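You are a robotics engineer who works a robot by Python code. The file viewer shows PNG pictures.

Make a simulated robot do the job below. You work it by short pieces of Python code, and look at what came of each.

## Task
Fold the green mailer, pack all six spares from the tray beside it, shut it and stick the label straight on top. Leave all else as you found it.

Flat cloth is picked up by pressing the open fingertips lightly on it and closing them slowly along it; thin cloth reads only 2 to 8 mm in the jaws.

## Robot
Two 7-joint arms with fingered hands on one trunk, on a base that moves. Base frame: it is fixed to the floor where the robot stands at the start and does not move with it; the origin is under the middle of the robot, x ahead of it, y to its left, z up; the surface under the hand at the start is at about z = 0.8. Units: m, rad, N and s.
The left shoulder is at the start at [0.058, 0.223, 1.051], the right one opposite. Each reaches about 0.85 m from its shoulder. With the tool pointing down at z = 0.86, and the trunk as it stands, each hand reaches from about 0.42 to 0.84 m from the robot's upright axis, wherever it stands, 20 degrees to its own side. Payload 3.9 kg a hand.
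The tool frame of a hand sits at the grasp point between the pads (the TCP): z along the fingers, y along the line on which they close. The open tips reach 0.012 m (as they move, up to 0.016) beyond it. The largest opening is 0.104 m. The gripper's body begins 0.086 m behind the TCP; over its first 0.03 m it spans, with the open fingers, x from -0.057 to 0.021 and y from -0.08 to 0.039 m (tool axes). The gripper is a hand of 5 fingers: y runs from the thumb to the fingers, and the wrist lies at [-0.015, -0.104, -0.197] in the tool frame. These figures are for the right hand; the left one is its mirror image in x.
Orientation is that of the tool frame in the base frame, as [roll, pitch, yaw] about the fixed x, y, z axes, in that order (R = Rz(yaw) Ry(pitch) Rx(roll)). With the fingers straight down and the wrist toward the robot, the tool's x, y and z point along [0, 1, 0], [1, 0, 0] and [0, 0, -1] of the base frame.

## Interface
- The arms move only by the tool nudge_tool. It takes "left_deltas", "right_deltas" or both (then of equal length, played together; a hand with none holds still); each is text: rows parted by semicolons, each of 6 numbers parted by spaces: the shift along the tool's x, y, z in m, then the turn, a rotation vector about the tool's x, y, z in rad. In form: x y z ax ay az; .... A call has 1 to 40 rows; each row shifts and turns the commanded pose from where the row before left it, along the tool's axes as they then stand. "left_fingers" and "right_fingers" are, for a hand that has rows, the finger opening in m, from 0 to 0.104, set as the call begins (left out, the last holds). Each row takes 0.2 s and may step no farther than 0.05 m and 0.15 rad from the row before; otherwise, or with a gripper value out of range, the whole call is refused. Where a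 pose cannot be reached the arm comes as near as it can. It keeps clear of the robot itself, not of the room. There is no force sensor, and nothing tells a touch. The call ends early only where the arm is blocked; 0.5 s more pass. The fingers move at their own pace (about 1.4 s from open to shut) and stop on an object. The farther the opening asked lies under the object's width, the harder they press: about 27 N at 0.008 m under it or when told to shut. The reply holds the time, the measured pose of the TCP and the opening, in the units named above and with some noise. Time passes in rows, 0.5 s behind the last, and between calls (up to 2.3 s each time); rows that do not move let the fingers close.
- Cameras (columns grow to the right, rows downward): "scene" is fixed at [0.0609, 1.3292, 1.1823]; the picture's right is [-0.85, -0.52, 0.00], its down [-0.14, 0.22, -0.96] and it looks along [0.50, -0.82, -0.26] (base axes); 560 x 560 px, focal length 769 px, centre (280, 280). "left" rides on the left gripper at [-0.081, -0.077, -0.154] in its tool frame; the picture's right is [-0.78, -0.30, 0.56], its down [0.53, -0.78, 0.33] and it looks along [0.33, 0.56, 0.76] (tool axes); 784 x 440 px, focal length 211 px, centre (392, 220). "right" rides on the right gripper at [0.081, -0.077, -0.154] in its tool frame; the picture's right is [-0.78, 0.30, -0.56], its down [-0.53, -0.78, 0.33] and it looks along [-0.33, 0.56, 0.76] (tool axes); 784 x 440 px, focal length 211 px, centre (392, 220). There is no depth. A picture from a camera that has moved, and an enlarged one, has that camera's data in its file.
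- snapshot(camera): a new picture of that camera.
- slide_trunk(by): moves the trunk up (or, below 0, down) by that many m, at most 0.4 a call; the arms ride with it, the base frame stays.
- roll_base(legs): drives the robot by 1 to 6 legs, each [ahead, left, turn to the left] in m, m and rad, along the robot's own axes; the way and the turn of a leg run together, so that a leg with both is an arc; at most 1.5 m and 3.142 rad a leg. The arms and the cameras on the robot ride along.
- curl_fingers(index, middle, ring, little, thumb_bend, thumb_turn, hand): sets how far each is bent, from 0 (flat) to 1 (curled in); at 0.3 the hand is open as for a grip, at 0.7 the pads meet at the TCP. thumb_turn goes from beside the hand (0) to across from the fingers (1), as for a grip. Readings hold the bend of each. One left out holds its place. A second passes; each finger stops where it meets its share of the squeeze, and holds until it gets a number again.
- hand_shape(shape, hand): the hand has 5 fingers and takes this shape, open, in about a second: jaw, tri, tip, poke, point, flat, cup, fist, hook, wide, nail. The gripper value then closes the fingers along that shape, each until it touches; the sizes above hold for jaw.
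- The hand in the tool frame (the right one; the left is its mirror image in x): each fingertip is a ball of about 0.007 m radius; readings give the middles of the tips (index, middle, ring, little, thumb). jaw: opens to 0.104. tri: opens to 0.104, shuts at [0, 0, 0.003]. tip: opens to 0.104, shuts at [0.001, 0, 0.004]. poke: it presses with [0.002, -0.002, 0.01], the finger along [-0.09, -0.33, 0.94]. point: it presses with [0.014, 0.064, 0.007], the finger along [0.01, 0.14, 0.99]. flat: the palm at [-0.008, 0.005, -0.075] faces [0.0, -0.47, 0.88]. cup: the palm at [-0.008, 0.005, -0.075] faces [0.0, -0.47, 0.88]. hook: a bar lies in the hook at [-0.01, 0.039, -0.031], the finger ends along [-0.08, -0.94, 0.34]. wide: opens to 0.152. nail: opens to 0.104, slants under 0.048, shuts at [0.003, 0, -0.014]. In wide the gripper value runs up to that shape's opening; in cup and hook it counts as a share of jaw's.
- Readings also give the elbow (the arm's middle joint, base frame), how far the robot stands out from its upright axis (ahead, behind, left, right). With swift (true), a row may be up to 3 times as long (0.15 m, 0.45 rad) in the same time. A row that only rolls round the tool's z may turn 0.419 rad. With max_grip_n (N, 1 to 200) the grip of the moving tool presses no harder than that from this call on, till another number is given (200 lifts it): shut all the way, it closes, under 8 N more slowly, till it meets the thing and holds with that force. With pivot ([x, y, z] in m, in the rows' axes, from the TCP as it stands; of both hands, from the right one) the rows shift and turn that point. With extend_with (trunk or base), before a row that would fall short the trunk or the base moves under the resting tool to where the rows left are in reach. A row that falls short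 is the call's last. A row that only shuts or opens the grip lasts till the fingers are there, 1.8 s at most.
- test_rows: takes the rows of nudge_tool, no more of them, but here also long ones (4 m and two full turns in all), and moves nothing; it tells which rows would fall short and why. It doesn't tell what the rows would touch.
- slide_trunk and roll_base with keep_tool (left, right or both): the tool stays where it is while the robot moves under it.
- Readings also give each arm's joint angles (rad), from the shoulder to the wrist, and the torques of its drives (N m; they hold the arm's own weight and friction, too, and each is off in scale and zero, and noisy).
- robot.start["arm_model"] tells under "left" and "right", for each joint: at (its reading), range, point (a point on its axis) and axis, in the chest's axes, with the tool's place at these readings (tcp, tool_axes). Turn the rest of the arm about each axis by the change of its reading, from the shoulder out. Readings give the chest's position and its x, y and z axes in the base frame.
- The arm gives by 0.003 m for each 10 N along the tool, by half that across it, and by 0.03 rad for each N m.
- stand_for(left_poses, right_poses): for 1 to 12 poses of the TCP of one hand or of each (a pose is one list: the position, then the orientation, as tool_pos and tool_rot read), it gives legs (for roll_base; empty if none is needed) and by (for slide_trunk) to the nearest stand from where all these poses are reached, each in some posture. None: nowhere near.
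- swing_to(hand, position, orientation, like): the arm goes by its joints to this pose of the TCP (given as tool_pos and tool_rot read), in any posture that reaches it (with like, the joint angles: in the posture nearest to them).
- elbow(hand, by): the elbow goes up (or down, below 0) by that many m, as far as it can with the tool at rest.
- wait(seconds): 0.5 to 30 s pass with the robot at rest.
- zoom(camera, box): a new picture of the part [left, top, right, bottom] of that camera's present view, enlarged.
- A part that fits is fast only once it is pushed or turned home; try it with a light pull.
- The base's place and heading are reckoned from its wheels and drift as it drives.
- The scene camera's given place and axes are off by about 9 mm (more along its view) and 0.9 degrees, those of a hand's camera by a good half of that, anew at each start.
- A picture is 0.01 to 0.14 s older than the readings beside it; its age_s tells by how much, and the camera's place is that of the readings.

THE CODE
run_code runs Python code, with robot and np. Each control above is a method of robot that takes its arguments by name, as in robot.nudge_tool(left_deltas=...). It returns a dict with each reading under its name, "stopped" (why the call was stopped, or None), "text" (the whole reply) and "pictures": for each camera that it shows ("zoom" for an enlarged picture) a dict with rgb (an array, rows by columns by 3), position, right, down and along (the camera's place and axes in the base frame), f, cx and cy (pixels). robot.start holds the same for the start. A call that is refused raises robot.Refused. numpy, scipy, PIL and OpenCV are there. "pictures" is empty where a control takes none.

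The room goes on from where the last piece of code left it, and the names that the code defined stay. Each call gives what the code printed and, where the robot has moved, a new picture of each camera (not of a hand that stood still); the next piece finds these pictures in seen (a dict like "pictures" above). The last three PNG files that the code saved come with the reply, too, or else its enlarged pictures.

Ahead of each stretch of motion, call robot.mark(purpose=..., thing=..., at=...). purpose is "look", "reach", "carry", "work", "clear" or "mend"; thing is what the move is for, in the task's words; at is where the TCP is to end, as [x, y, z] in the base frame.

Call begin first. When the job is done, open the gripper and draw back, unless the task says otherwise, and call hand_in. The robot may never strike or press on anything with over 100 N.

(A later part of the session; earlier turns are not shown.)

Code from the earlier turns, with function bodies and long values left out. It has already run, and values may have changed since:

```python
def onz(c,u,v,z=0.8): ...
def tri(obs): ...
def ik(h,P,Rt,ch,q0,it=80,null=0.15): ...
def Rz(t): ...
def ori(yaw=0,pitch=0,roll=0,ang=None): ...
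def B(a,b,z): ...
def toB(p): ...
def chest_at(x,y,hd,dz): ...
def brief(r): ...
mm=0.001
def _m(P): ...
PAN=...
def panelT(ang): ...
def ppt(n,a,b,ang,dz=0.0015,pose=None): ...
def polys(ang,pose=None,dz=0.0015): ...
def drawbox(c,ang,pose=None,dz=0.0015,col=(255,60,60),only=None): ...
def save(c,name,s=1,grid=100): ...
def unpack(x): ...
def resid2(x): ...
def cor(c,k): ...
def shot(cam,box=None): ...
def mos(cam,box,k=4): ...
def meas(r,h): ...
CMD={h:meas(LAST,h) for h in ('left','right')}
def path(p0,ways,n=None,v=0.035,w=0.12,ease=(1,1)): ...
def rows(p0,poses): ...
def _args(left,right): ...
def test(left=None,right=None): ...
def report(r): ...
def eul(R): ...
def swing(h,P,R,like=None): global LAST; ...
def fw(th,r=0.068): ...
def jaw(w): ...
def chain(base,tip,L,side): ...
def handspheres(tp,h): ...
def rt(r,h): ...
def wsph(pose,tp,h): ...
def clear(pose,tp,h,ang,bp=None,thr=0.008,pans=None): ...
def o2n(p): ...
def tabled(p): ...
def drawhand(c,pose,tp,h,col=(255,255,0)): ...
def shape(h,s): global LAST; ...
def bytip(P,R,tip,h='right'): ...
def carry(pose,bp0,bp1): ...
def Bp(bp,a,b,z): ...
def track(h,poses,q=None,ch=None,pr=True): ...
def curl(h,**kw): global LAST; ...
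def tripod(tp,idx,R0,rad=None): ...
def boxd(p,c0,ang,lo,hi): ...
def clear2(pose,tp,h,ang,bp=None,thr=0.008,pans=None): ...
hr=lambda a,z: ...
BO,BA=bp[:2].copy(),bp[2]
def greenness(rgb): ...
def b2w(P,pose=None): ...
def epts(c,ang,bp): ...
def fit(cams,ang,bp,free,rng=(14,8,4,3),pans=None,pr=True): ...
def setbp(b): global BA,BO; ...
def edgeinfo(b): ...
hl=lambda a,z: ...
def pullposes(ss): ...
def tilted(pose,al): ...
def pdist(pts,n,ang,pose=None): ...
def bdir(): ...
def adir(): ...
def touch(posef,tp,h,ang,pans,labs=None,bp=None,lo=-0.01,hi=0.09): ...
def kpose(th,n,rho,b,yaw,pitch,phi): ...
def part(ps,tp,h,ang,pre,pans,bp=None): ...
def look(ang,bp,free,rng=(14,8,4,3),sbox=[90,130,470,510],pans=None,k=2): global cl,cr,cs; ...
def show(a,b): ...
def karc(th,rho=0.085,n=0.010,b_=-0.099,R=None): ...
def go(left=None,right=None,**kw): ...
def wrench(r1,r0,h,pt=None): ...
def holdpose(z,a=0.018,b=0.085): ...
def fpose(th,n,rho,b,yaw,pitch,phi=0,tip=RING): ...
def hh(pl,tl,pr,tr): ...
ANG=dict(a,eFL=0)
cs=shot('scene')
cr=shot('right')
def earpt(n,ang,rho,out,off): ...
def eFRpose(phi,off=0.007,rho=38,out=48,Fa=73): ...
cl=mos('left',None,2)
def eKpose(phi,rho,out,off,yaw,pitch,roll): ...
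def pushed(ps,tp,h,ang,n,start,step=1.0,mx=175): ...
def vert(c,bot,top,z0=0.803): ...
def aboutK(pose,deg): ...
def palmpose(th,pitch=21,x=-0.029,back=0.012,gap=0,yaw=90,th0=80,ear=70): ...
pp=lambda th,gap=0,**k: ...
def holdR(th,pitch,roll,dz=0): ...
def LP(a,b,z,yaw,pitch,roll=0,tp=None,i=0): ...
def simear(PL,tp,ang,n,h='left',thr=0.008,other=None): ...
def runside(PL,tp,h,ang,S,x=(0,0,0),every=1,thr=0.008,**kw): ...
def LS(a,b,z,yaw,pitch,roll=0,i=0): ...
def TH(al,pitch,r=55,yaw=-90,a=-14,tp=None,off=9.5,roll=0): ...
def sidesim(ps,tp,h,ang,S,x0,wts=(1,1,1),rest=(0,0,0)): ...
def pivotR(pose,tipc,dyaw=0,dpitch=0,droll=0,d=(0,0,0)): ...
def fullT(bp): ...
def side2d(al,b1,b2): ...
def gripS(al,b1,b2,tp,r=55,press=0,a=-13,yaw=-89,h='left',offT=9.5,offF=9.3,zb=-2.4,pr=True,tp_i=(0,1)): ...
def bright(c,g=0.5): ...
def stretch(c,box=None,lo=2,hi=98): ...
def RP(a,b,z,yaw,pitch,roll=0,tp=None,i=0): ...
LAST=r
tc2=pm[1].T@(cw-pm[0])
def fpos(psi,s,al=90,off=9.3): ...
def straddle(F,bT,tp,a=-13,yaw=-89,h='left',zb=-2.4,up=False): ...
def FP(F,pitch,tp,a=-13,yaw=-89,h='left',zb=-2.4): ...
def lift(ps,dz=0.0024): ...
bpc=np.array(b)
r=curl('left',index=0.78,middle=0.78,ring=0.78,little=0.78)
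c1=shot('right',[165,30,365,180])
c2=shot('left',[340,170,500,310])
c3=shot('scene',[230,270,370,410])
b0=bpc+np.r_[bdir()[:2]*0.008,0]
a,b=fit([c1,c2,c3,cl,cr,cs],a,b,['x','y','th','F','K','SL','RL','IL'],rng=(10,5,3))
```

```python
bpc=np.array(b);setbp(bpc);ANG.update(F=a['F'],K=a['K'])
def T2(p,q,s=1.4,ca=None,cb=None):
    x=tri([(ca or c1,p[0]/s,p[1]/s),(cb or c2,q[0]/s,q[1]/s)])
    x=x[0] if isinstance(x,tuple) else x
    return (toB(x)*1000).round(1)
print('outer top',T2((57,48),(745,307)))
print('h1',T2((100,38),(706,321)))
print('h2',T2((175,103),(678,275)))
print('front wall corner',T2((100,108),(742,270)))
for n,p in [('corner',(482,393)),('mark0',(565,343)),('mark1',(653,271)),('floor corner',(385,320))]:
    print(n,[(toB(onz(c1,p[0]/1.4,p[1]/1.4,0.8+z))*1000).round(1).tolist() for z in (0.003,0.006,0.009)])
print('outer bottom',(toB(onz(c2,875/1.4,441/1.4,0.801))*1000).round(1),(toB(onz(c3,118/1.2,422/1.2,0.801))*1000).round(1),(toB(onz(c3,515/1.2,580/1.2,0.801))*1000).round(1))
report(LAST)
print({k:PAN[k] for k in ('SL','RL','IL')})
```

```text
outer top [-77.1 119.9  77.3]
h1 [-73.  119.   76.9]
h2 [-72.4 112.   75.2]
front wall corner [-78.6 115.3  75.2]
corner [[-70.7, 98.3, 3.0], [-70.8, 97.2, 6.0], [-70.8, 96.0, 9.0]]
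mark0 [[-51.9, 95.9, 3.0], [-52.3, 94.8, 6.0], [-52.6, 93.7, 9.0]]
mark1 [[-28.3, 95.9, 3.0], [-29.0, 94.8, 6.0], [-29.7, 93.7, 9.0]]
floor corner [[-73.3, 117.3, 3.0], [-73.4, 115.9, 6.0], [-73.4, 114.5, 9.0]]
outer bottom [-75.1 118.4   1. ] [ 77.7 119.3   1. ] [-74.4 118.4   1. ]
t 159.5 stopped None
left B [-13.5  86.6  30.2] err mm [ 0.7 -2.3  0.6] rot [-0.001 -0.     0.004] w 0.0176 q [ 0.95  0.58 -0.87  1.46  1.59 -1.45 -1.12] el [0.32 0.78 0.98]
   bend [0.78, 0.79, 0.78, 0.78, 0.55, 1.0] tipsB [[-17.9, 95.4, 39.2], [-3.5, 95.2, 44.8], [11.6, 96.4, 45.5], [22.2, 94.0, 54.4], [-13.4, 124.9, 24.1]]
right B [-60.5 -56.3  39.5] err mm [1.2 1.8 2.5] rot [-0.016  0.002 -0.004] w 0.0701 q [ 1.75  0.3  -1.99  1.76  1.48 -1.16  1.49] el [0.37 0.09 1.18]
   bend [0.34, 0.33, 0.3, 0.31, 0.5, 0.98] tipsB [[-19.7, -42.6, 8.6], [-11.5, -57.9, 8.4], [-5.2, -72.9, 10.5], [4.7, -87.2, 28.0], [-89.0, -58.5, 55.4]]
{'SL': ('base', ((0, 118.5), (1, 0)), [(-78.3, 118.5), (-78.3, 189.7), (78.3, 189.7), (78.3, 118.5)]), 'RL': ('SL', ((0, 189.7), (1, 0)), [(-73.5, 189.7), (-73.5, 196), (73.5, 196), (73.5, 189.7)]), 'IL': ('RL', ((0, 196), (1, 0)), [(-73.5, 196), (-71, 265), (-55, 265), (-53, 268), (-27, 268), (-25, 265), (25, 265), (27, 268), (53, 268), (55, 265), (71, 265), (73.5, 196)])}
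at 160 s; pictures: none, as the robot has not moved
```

```python
ANG.update(SL=89,RL=90,IL=79)
J26=jaw(0.026);J10=jaw(0.010)
def TP(a,b,z,yaw,pitch,roll=0): return (B(a*mm,b*mm,z*mm),ori(yaw,pitch,roll))
for pitch in (-8,0,8):
  for z in (22,16):
    ps=TP(-14,110,z,-90,pitch)
    print(pitch,z,clear2(ps,J26,'left',ANG,thr=0.010))
    p,rad,l=wsph(ps,J26,'left')
    print('   rim',{k:part(ps,J26,'left',ANG,k,['RL','SL','IL']) for k in('palm','thumb1','thumb2','index1','index2','little1','little2')})
c=shot('right',[230,85,310,145]);save(bright(c,0.6),'a.png',1.3)
```

```text
-8 22 ['base:middle3+ 4.7', 'eFL:thumb3- 6.0', 'SL:thumb3- 2.6', 'RL:thumb1- 8.0', 'IL:index3- 0.8', 'table:middle3 7.4']
   rim {'palm': [28.1, 31.8, 28.3], 'thumb1': [8.0, 7.2, 13.1], 'thumb2': [10.4, 8.2, 15.2], 'index1': [33.5, 38.3, 28.1], 'index2': [40.3, 29.1, 13.4], 'little1': [31.4, 36.3, 29.4], 'little2': [34.0, 32.0, 19.5]}
-8 16 ['base:middle3+ -1.3', 'eFL:thumb3- 6.0', 'SL:thumb3- 2.7', 'RL:thumb1- 5.4', 'IL:index3- -0.4', 'table:middle3 1.4']
   rim {'palm': [22.9, 26.6, 23.3], 'thumb1': [5.4, 4.8, 10.5], 'thumb2': [10.6, 8.3, 15.4], 'index1': [33.0, 37.9, 26.9], 'index2': [43.1, 29.0, 12.1], 'little1': [30.4, 35.4, 28.1], 'little2': [35.8, 31.9, 18.3]}
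0 22 ['base:middle3+ 7.5', 'eFL:thumb3- 5.8', 'SL:thumb3- 2.5', 'IL:index3- 2.1']
   rim {'palm': [24.4, 27.6, 25.0], 'thumb1': [14.3, 13.2, 19.4], 'thumb2': [17.3, 11.0, 22.3], 'index1': [26.2, 31.2, 25.0], 'index2': [34.2, 28.3, 13.3], 'little1': [24.2, 29.2, 23.2], 'little2': [27.4, 28.6, 17.1]}
0 16 ['base:middle3+ 1.5', 'eFL:thumb3- 5.8', 'SL:thumb3- 2.6', 'IL:index3- 0.8', 'table:middle3 4.2']
   rim {'palm': [18.8, 22.2, 19.4], 'thumb1': [12.5, 11.6, 17.6], 'thumb2': [18.3, 11.1, 23.3], 'index1': [25.0, 30.0, 23.7], 'index2': [36.7, 28.2, 12.1], 'little1': [22.4, 27.5, 21.4], 'little2': [28.5, 28.5, 15.8]}
8 22 ['eFL:thumb3- 5.3', 'SL:thumb3- 2.0', 'IL:index3- 3.0', 'table:thumb3 8.5']
   rim {'palm': [21.6, 24.4, 22.4], 'thumb1': [21.0, 19.8, 26.0], 'thumb2': [24.2, 13.1, 26.0], 'index1': [19.1, 24.1, 18.1], 'index2': [27.9, 26.8, 12.7], 'little1': [17.3, 22.3, 16.4], 'little2': [20.7, 24.6, 13.9]}
8 16 ['base:middle3+ 4.3', 'eFL:thumb3- 5.3', 'SL:thumb3- 2.1', 'IL:index3- 1.7', 'table:thumb3 2.5']
   rim {'palm': [15.7, 18.7, 16.5], 'thumb1': [20.1, 18.8, 25.1], 'thumb2': [26.1, 13.2, 27.3], 'index1': [17.1, 22.1, 16.0], 'index2': [30.0, 26.7, 11.4], 'little1': [14.8, 19.7, 13.9], 'little2': [21.0, 24.5, 12.7]}
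at 160 s; pictures: a.png
```

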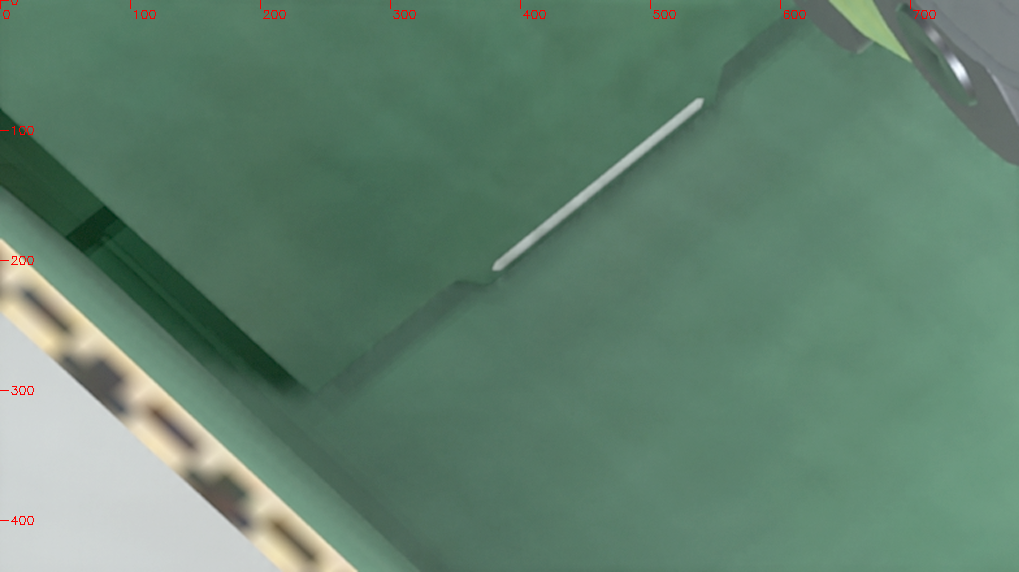

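```python
p1=TP(-13,104,26,-89.5,1);p2=TP(-13,108.5,18,-89.5,0)
PL=path(CMD['left'],[p1,p2],n=6,ease=(0,1))
p3=TP(-13,115,18.5,-89.5,4)
test(PL+path(p2,[p3],n=2),None)
robot.mark(purpose='work',thing='left inner wall of the green mailer',at=p3[0].round(3).tolist())
r=go(PL,None,left_fingers=0.026)
c1=shot('right',[165,30,365,180]);save(bright(c1,0.7),'a.png',1.2)
c2=shot('left',[340,170,500,310]);save(bright(c2,0.7),'b.png',1.2)
```

```text
every row is in reach
left fingertips at the last pose, as now bent (base frame): [[0.528, 0.542, 0.83], [0.543, 0.538, 0.835], [0.558, 0.535, 0.838], [0.567, 0.528, 0.845], [0.54, 0.568, 0.814]]
t 161.4 stopped None
left B [-10.3 105.9  19.9] err mm [ 2.7 -2.6  1.9] rot [-0.001  0.002 -0.002] w 0.026 q [ 0.95  0.59 -0.87  1.44  1.57 -1.46 -1.15] el [0.32 0.79 0.98]
   bend [0.73, 0.74, 0.73, 0.73, 0.58, 1.0] tipsB [[-14.9, 102.5, 23.2], [-1.3, 101.9, 25.7], [15.7, 103.1, 28.1], [27.8, 99.8, 37.5], [-10.5, 137.4, 16.0]]
right B [-60.5 -56.1  39.5] err mm [1.2 2.  2.5] rot [-0.016  0.005 -0.003] w 0.0699 q [ 1.75  0.3  -1.99  1.77  1.48 -1.16  1.5 ] el [0.37 0.09 1.18]
   bend [0.34, 0.33, 0.3, 0.31, 0.5, 0.98] tipsB [[-19.8, -42.4, 8.7], [-12.4, -58.1, 10.3], [-5.3, -72.7, 10.5], [4.6, -87.1, 27.9], [-89.1, -58.3, 55.4]]
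EXTRA ["left joints allow a turn about the tool's z of: [2.094, -2.443]"]
at 161 s; pictures: scene, left, a.png, b.png
```

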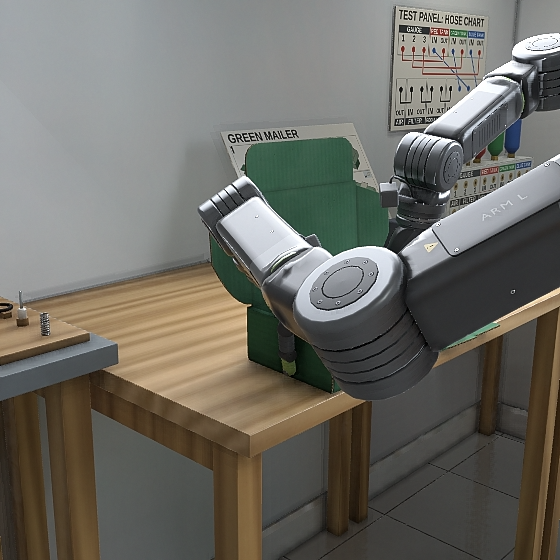

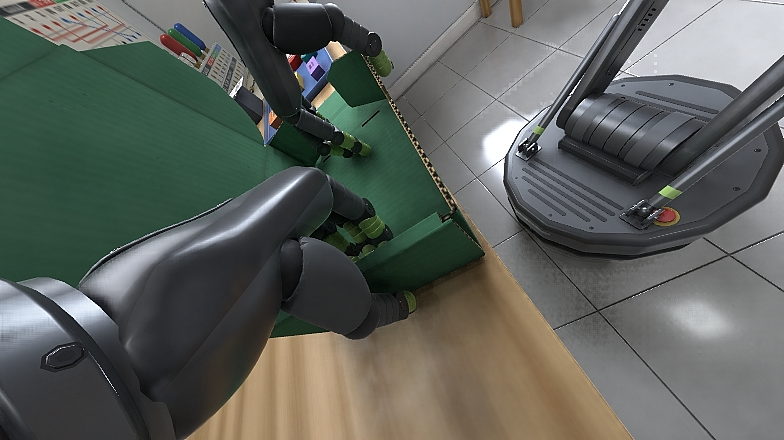

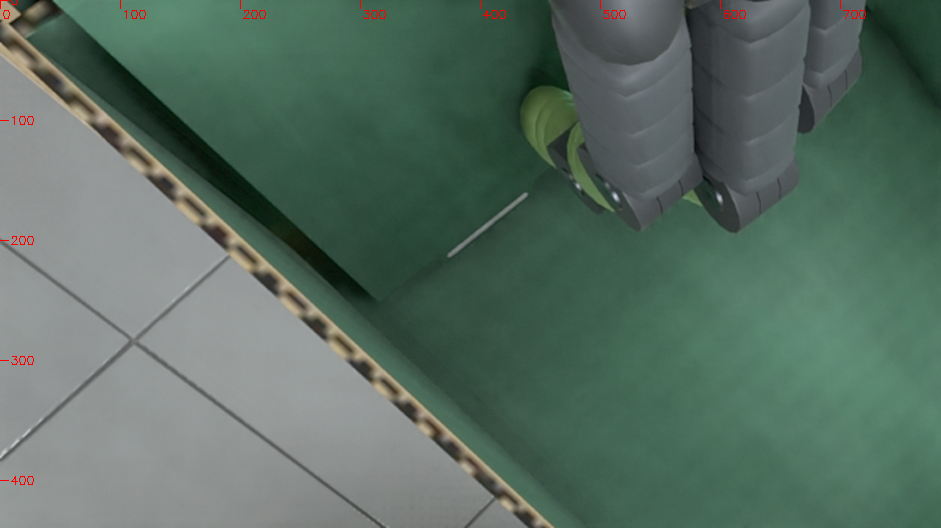

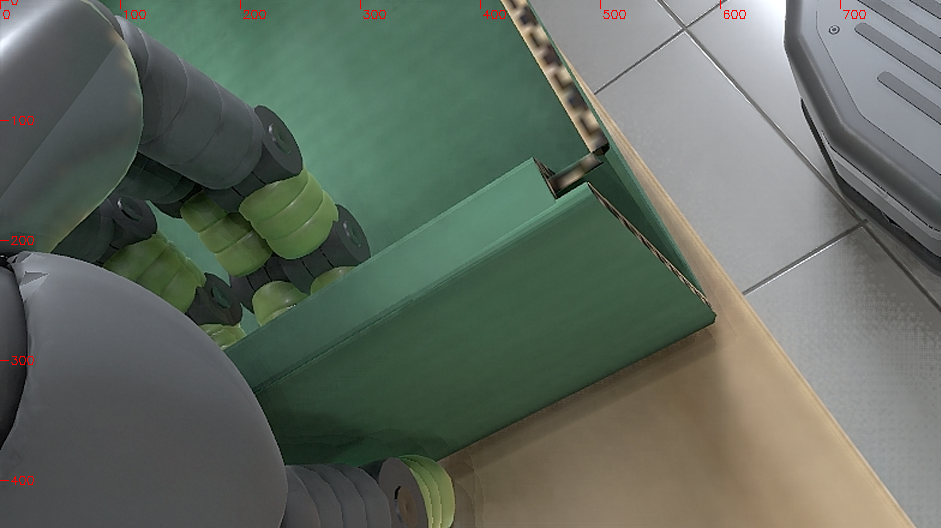

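```python
a,b=look(ANG,bpc+np.r_[bdir()[:2]*0.008,0],['x','y','th','F','K'],pans=['base','F','K','L','T','WL','WR','eFR','SR','RR','IR'])
bpc=np.array(b);setbp(bpc);ANG.update(F=a['F'],K=a['K']);report(LAST)
t=toB(CMD['left'][0])*1000
p3=TP(t[0],t[1]+4,18.5,-89.5,4)
PL=path(CMD['left'],[p3],n=3)+[p3]*3
robot.mark(purpose='work',thing='left inner wall of the green mailer',at=p3[0].round(3).tolist())
r=go(PL,None,left_fingers=0.0,max_grip_n=200);print(r['text'])
c1=shot('right',[135,10,375,190]);save(bright(c1,0.7),'a.png',1.2)
c2=shot('left',[340,170,500,310]);save(bright(c2,0.7),'b.png',1.2)
```

```text
fit {'x': 0.5184, 'y': 0.4252, 'th': -0.2643, 'F': 84.3, 'K': 84.2} n 468 inl 286 med 0.63
centre depth 79.2 lateral -268.7 turn vs table -3.3
t 161.4 stopped None
left B [-12.9  95.6  19.9] err mm [ 2.7 -2.6  1.9] rot [-0.001  0.002 -0.002] w 0.026 q [ 0.95  0.59 -0.87  1.44  1.57 -1.46 -1.15] el [0.32 0.79 0.98]
   bend [0.73, 0.74, 0.73, 0.73, 0.58, 1.0] tipsB [[-17.5, 92.1, 23.2], [-3.9, 91.6, 25.7], [13.1, 92.8, 28.1], [25.2, 89.6, 37.5], [-13.2, 127.1, 16.0]]
right B [-62.7 -66.5  39.5] err mm [1.2 2.  2.5] rot [-0.016  0.005 -0.003] w 0.0699 q [ 1.75  0.3  -1.99  1.77  1.48 -1.16  1.5 ] el [0.37 0.09 1.18]
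   bend [0.34, 0.33, 0.3, 0.31, 0.5, 0.98] tipsB [[-22.0, -52.8, 8.7], [-14.6, -68.5, 10.3], [-7.4, -83.0, 10.5], [2.5, -97.4, 27.9], [-91.2, -68.8, 55.4]]
t 163.2 stopped None
left B [-15.3 103.8  18.3] err mm [ 0.3  1.7 -0.2] rot [ 0.005 -0.003 -0.007] w 0.0104 q [ 0.92  0.6  -0.84  1.4   1.63 -1.46 -1.21] el [0.31 0.79 0.98]
   bend [0.71, 0.7, 0.7, 0.69, 0.65, 1.0] tipsB [[-22.3, 95.9, 17.4], [-5.2, 94.0, 16.8], [11.2, 95.5, 20.3], [26.4, 94.9, 30.6], [-16.5, 114.5, 16.7]]
right B [-62.5 -67.9  40.3] err mm [1.3 0.6 3.3] rot [-0.017  0.001  0.008] w 0.0693 q [ 1.75  0.3  -1.99  1.77  1.48 -1.17  1.5 ] el [0.37 0.09 1.18]
   bend [0.35, 0.34, 0.3, 0.31, 0.5, 0.98] tipsB [[-21.1, -55.8, 11.8], [-14.9, -71.8, 10.9], [-7.3, -85.1, 11.6], [2.5, -99.4, 29.2], [-91.1, -69.9, 56.2]]
EXTRA ["left joints allow a turn about the tool's z of: [2.094, -3.665]"]
time: 163.2
left_tool_pos: [0.5307, 0.5294, 0.8183]
left_tool_rot: [3.077, 0.003, -0.249]
left_gripper_width: 0.0104
left_shape: jaw
left_bend: [0.71, 0.7, 0.7, 0.69, 0.65, 1.0]
left_fingertips: [[-0.0071, 0.0078, 0.0014], [0.01, 0.0099, 0.0021], [0.0264, 0.0089, -0.0015], [0.0416, 0.0104, -0.0118], [-0.001, -0.0108, 0.0009]]
left_joint angles: [0.925, 0.604, -0.84, 1.395, 1.628, -1.459, -1.213]
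left_joint torques: [15.83, 0.09, 5.13, 5.7, 1.41, 0.49, 0.09]
left_elbow: [0.3145, 0.7923, 0.9777]
right_tool_pos: [0.4403, 0.3759, 0.8403]
right_tool_rot: [-2.626, 0.003, 1.494]
right_gripper_width: 0.0693
right_shape: fingers
right_bend: [0.35, 0.34, 0.3, 0.31, 0.5, 0.98]
right_fingertips: [[0.0043, 0.0514, 0.0036], [-0.0126, 0.0545, 0.0029], [-0.0271, 0.0586, -0.0001], [-0.043, 0.056, -0.0188], [0.0034, -0.0326, 0.0002]]
right_joint angles: [1.754, 0.297, -1.988, 1.768, 1.477, -1.166, 1.504]
right_joint torques: [13.73, -0.9, 5.83, 0.36, -0.06, 0.81, -0.01]
right_elbow: [0.3702, 0.0905, 1.1797]
left joints allow a turn about the tool's z of: [2.094, -3.665]
trunk travel left (down, up): [-0.265, 0.126]
robot x, y, heading: [0.0442, 0.4155, -0.062]
stands out: [0.571, 0.386, 0.478, 0.367]
chest position: [0.0339, 0.4149, 1.1503]
chest axes: [[0.9962, -0.0625, -0.06], [0.0626, 0.998, -0.0011], [0.06, -0.0027, 0.9982]]
at 163 s; pictures: scene, left, c.png, a.png, b.png
```

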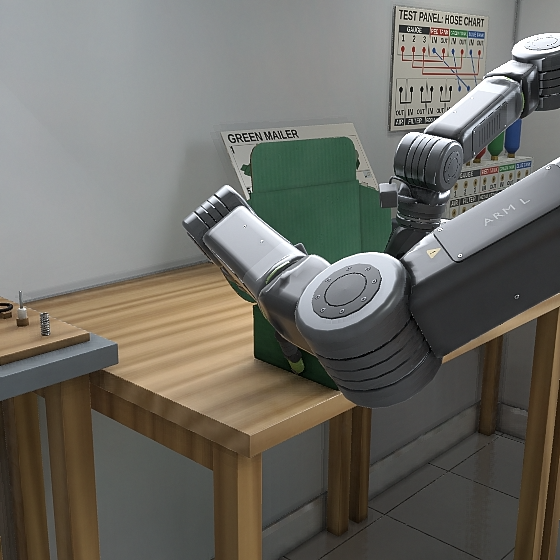

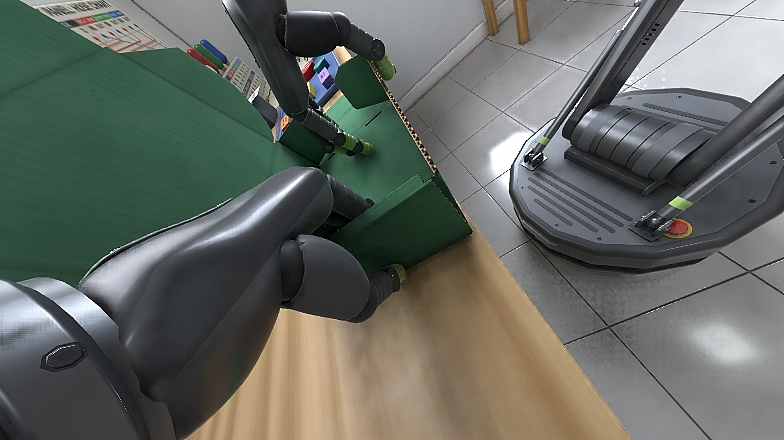

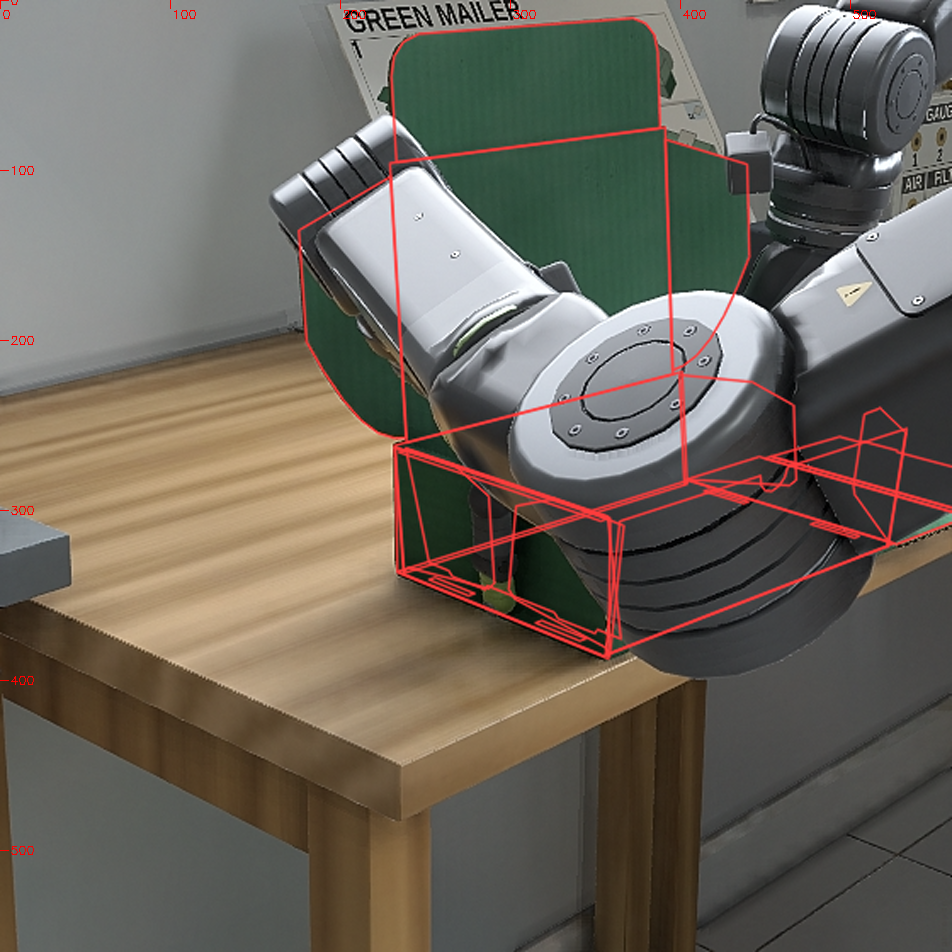

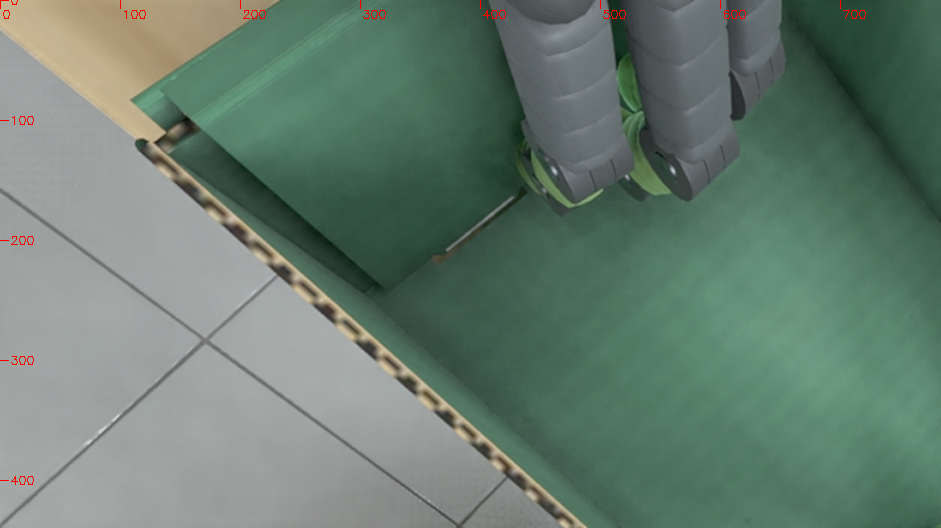

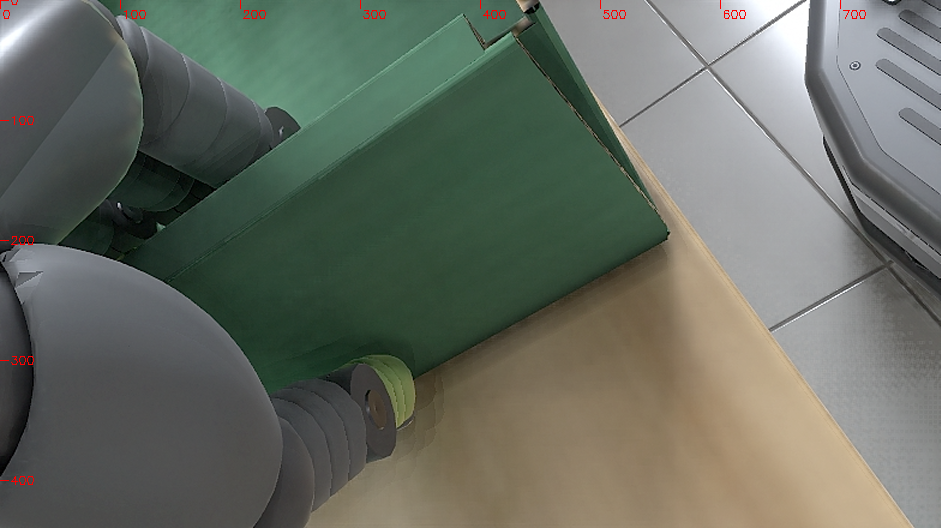

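```python
a,b=look(ANG,bpc-np.r_[bdir()[:2]*0.011,0],['x','y','th','F','K'],pans=['base','F','K','L','T','WL','WR','eFR','SR','RR','IR'])
bpc=np.array(b);setbp(bpc);ANG.update(F=a['F'],K=a['K'],SL=90,RL=90,IL=90);report(LAST)
c3=shot('right',[235,80,305,130]);save(bright(c3,0.6),'a.png',1.3)
c1=shot('right',[135,10,375,190]);save(drawbox(bright(c1,0.7),ANG,bpc),'b.png',1.3)
c2=shot('left',[340,140,500,280]);save(drawbox(bright(c2,0.7),ANG,bpc),'c.png',1.3)
```

```text
fit {'x': 0.5179, 'y': 0.4131, 'th': -0.2566, 'F': 83.1, 'K': 84.0} n 455 inl 266 med 0.75
centre depth 81.2 lateral -280.7 turn vs table -2.8
t 163.2 stopped None
left B [-17.1 115.8  18.3] err mm [ 0.3  1.7 -0.2] rot [ 0.005 -0.003 -0.007] w 0.0104 q [ 0.92  0.6  -0.84  1.4   1.63 -1.46 -1.21] el [0.31 0.79 0.98]
   bend [0.71, 0.7, 0.7, 0.69, 0.65, 1.0] tipsB [[-24.2, 107.9, 17.4], [-7.1, 105.8, 16.8], [9.3, 107.2, 20.3], [24.6, 106.5, 30.6], [-18.2, 126.5, 16.7]]
right B [-65.6 -55.6  40.3] err mm [1.3 0.6 3.3] rot [-0.017  0.001  0.008] w 0.0693 q [ 1.75  0.3  -1.99  1.77  1.48 -1.17  1.5 ] el [0.37 0.09 1.18]
   bend [0.35, 0.34, 0.3, 0.31, 0.5, 0.98] tipsB [[-24.1, -43.8, 11.8], [-18.1, -59.9, 10.9], [-10.6, -73.3, 11.6], [-0.9, -87.6, 29.2], [-94.2, -57.3, 56.2]]
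at 163 s; pictures: a.png, b.png, c.png
```

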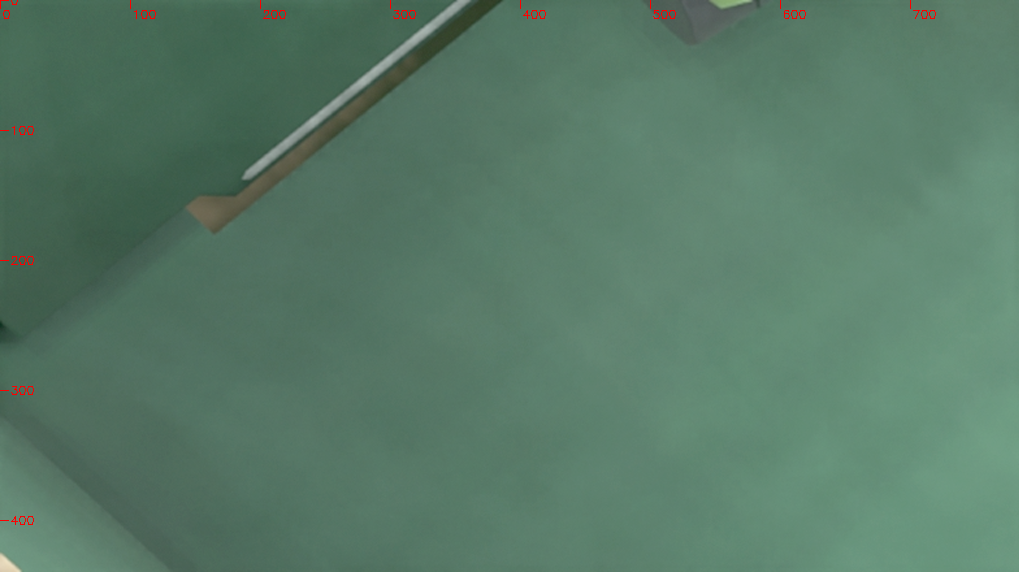

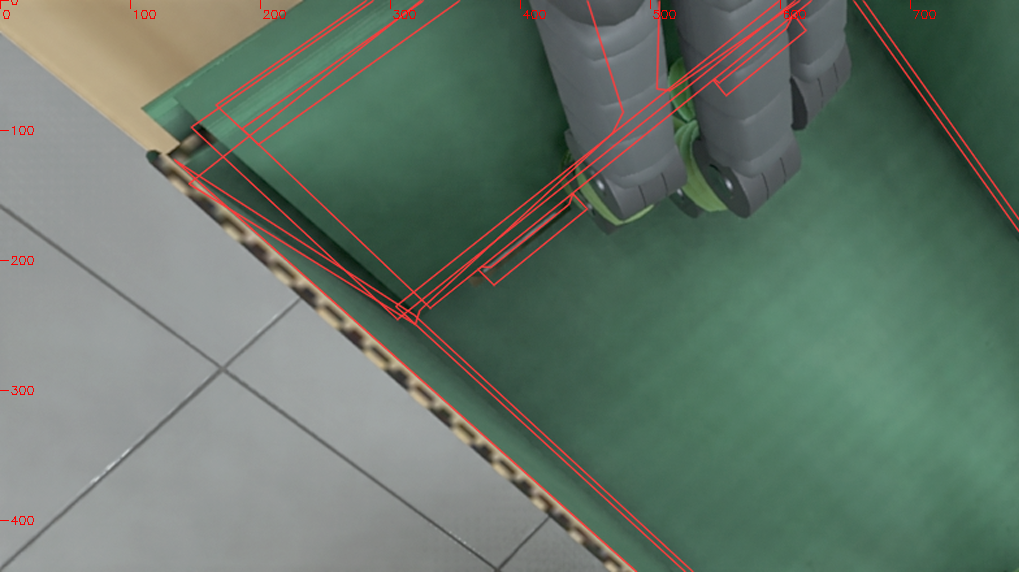

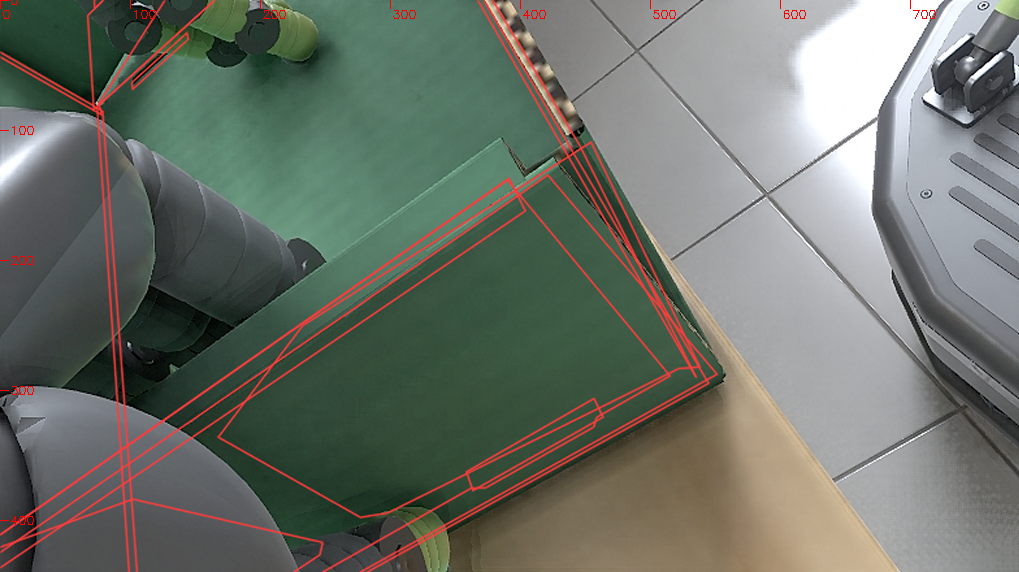

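```python
print('outer top',T2((142,107),(555,160),1.3))
print('h1',T2((176,101),(523,176),1.3))
print('h2',T2((207,128),(502,138),1.3))
print('front wall corner',T2((157,157),(574,132),1.3))
c4=shot('right',[150,30,220,85]);save(bright(c4,0.6),'a.png',1.3)
c5=shot('left',[405,155,455,195]);save(bright(c5,0.6),'b.png',1.3)
c6=shot('scene',[235,280,305,350]);save(bright(c6,0.6),'c.png',1.3)
print((toB(c5['position'])*1000).round(),(toB(c4['position'])*1000).round())
```

```text
outer top [-80.6 119.   76.1]
h1 [-76.6 117.9  75.8]
h2 [-76.6 112.3  77.7]
front wall corner [-84.2 115.2  74.3]
[-89. 191. 154.] [-80.  22. 208.]
at 163 s; pictures: a.png, b.png, c.png
```

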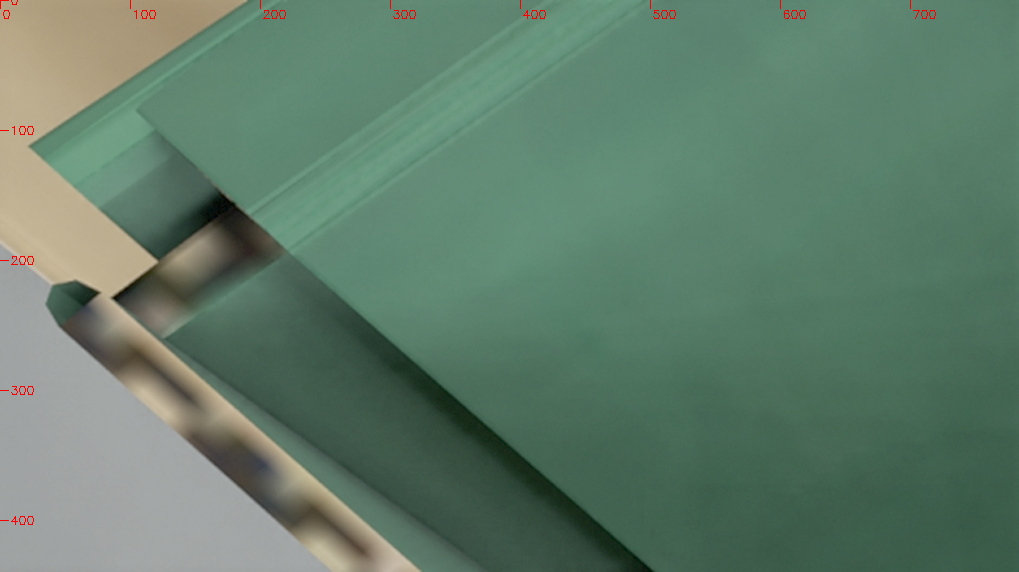

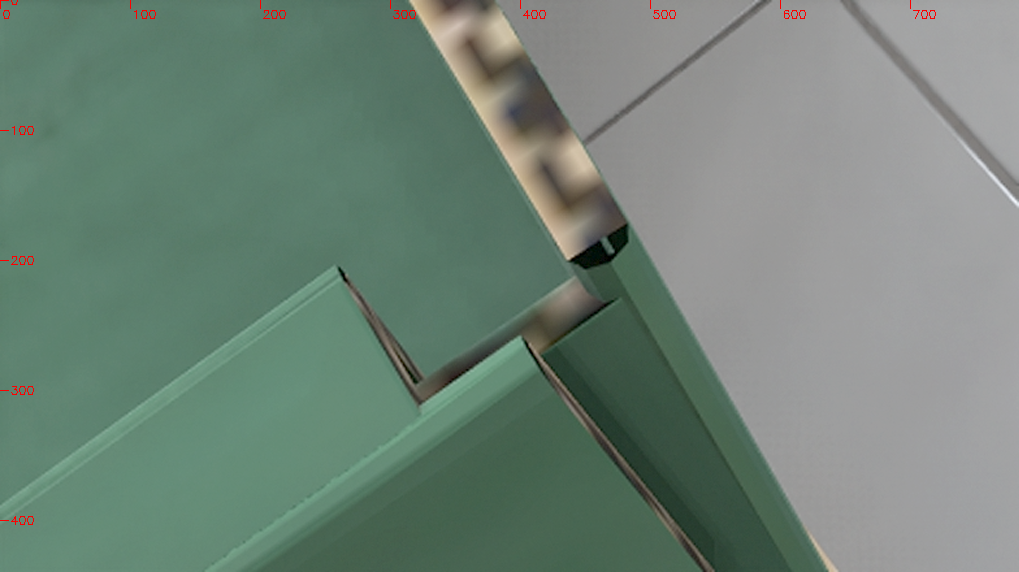

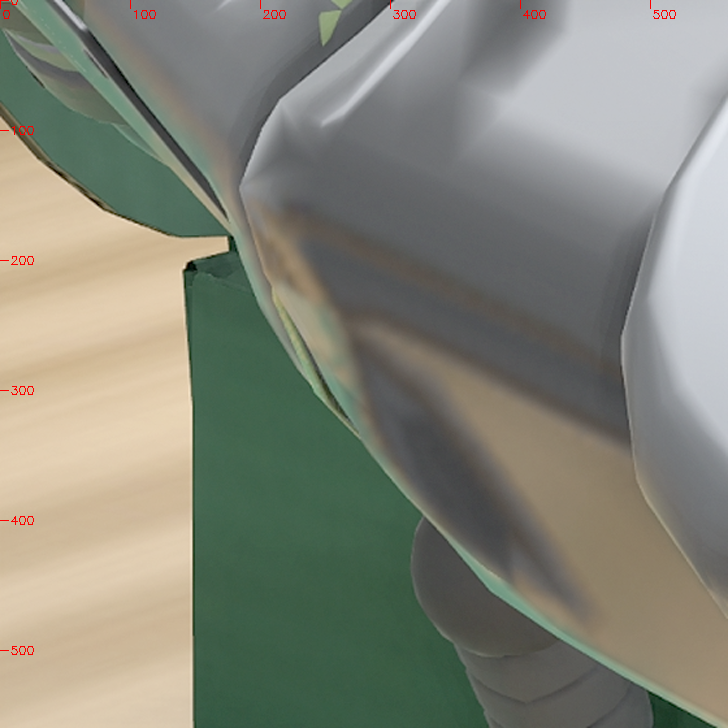

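```python
t=toB(CMD['left'][0])*1000
p4=(CMD['left'][0]+[0,0,-0.005],ori(-89.5,1,0,ang=BA-0.008))
PL=[CMD['left']]+path(CMD['left'],[p4],n=3)+[p4]
robot.mark(purpose='work',thing='left inner wall of the green mailer',at=p4[0].round(3).tolist())
r=go(PL,None,left_fingers=0.0,max_grip_n=5);print(r['left_joint torques'])
c3=shot('right',[225,60,315,125]);save(bright(c3,0.6),'a.png',1.3)
c4=shot('right',[150,30,220,85]);save(bright(c4,0.6),'b.png',1.3)
c5=shot('left',[395,135,475,195]);save(bright(c5,0.6),'c.png',1.3)
```

```text
t 164.7 stopped None
left B [-16.  114.3  17. ] err mm [1.4 0.2 3.5] rot [-0.001  0.004 -0.005] w 0.0124 q [ 0.95  0.61 -0.88  1.41  1.6  -1.44 -1.19] el [0.32 0.79 0.99]
   bend [0.7, 0.68, 0.68, 0.7, 0.65, 1.0] tipsB [[-22.2, 105.0, 14.3], [-5.3, 104.9, 14.4], [11.4, 104.3, 17.0], [26.1, 105.7, 29.5], [-16.4, 127.7, 15.0]]
right B [-65.7 -55.9  40.2] err mm [1.3 0.4 3.2] rot [-0.017  0.     0.006] w 0.0694 q [ 1.75  0.3  -1.99  1.76  1.48 -1.17  1.5 ] el [0.37 0.09 1.18]
   bend [0.35, 0.33, 0.3, 0.31, 0.5, 0.98] tipsB [[-23.3, -43.4, 10.8], [-18.2, -60.0, 10.8], [-10.6, -73.4, 11.5], [-0.9, -87.7, 29.1], [-94.3, -57.6, 56.1]]
EXTRA ["left joints allow a turn about the tool's z of: [2.094, -2.443]"]
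[13.65, 0.76, 4.11, 3.66, 0.59, 0.49, -0.06]
at 165 s; pictures: scene, a.png, b.png, c.png
```

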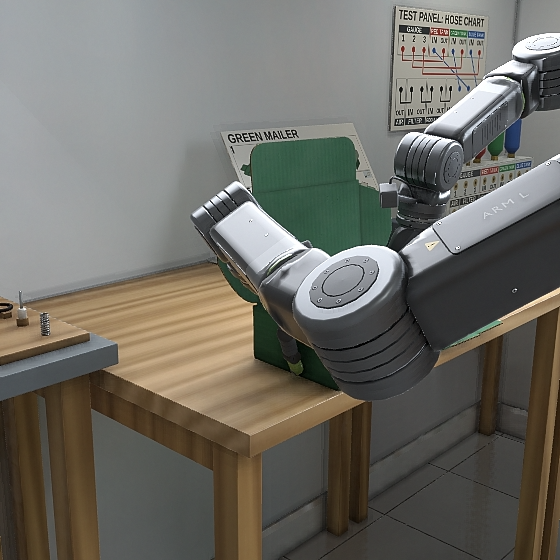

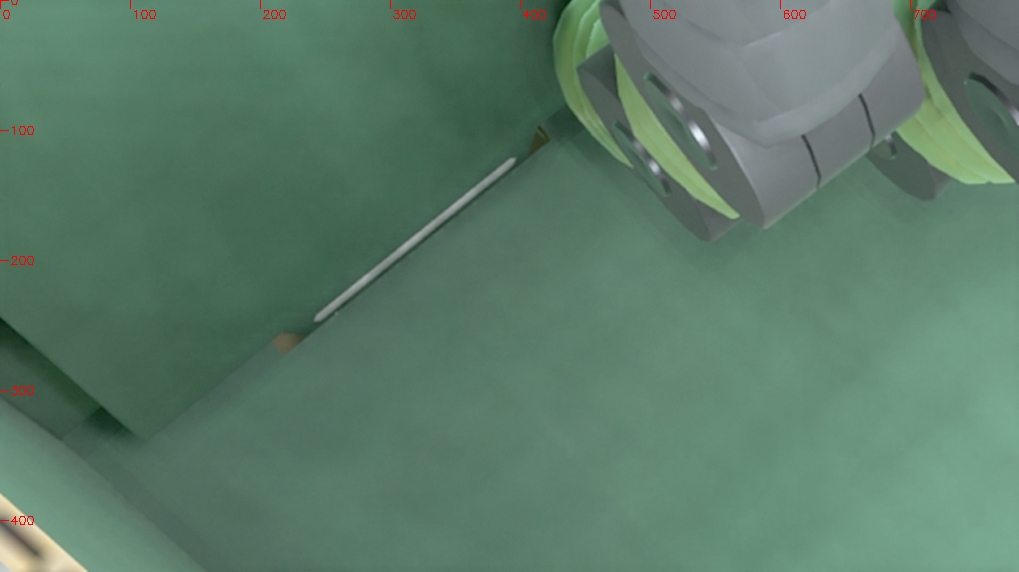

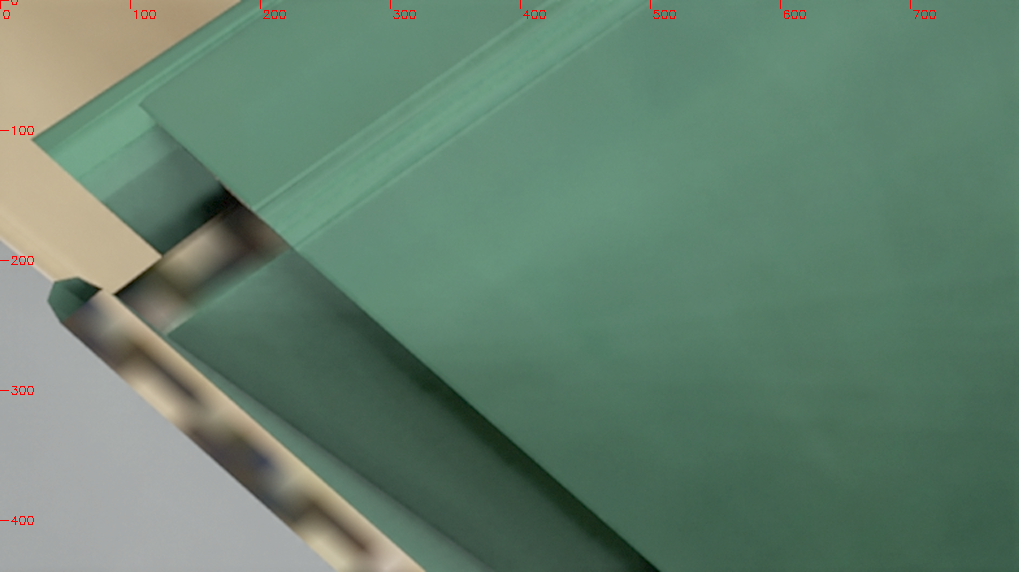

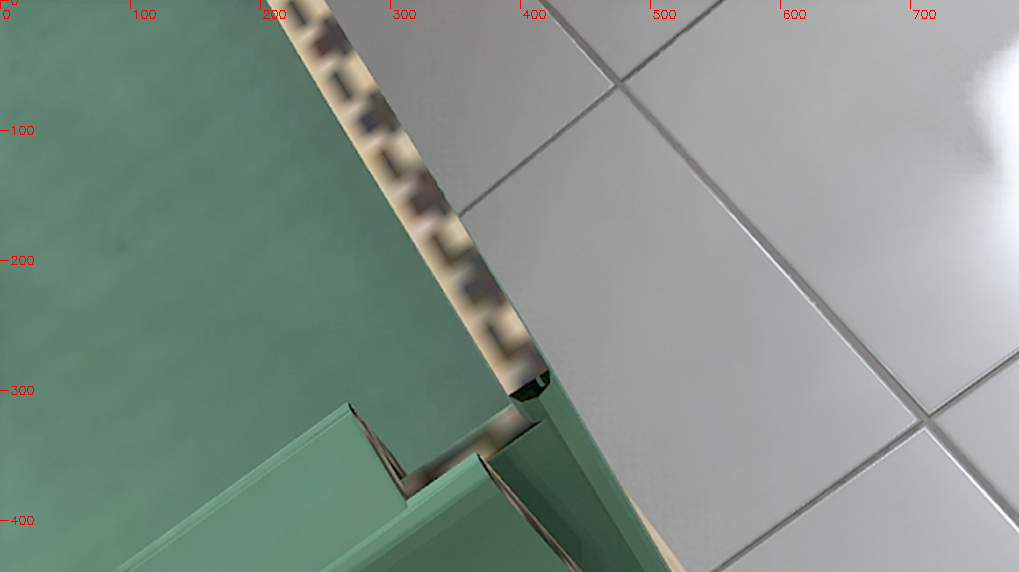

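```python
a,b=look(ANG,bpc,['x','y','th','F','K','L','eFR','eKR'],pans=['base','F','K','L','T','WL','WR','eFR','eKR','SR','RR','IR'])
tr=np.array(LAST['right_fingertips'])
J70=jaw(0.07)
finA=pivotR(CMD['right'],tc2,dpitch=-8.5)
print((toB(finA[0]+tr@finA[1].T)*1000).round(0))
e1=TP(-55,-68,120,25,-22);e2=TP(-15,-115,112,70,-2,-8);e3=TP(10,-122,85,92,5,-12);e4=TP(15,-119,44,92,5,-12)
PR=path(finA,[e1,e2,e3,e4],v=0.03,w=0.14)
print(len(PR))
AA={**ANG,**a,'F':90}
tl=np.array(LAST['left_fingertips'])*[-1,1,1]
for ps in PR: print((toB(ps[0])*1000).round(0),clear2(ps,J70,'right',AA,thr=0.012),hh(CMD['left'],tl,ps,J70))
track('right',PR)
```

```text
fit {'x': 0.5179, 'y': 0.4131, 'th': -0.2567, 'F': 83.0, 'K': 85.1, 'L': -0.5, 'eFR': 48.8, 'eKR': 53.6} n 486 inl 319 med 0.59
centre depth 81.1 lateral -280.6 turn vs table -2.8
[[-24. -43.   7.]
 [-19. -60.   7.]
 [-11. -73.   7.]
 [  2. -87.  23.]
 [-86. -56.  64.]]
16
[-60. -57.  59.] [] middle1-palm 92
[-59. -60.  89.] [] middle1-index1 96
[-57. -65. 114.] [] middle1-index1 100
[-54. -70. 120.] [] middle1-index2 104
[-50. -76. 120.] [] middle1-index2 106
[-45. -84. 119.] [] middle1-index2 110
[-39. -92. 118.] [] middle1-index2 115
[ -32. -100.  117.] [] middle1-index2 120
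[ -25. -107.  115.] [] middle1-index2 125
[ -18. -113.  113.] [] middle1-index2 129
[ -11. -117.  110.] [] palm-middle1 132
[  -2. -120.  104.] [] palm-middle1 133
[   6. -122.   93.] [] middle1-middle1 133
[  12. -121.   78.] ['eKR:thumb3+ 9.3'] middle1-middle1 130
[  14. -120.   56.] ['eKR:thumb3+ -0.4'] middle1-middle1 127
[  15. -119.   44.] ['eKR:thumb3+ -2.4'] middle1-middle1 125
right ik err 0.0000 margin 0.44 q [ 1.24  0.83 -1.45  1.86  1.42 -0.74 -0.52] elbow [ 0.26 -0.05  1.06] wrist [0.45 0.18 1.03]
at 165 s; pictures: a.png, b.png, c.png
```

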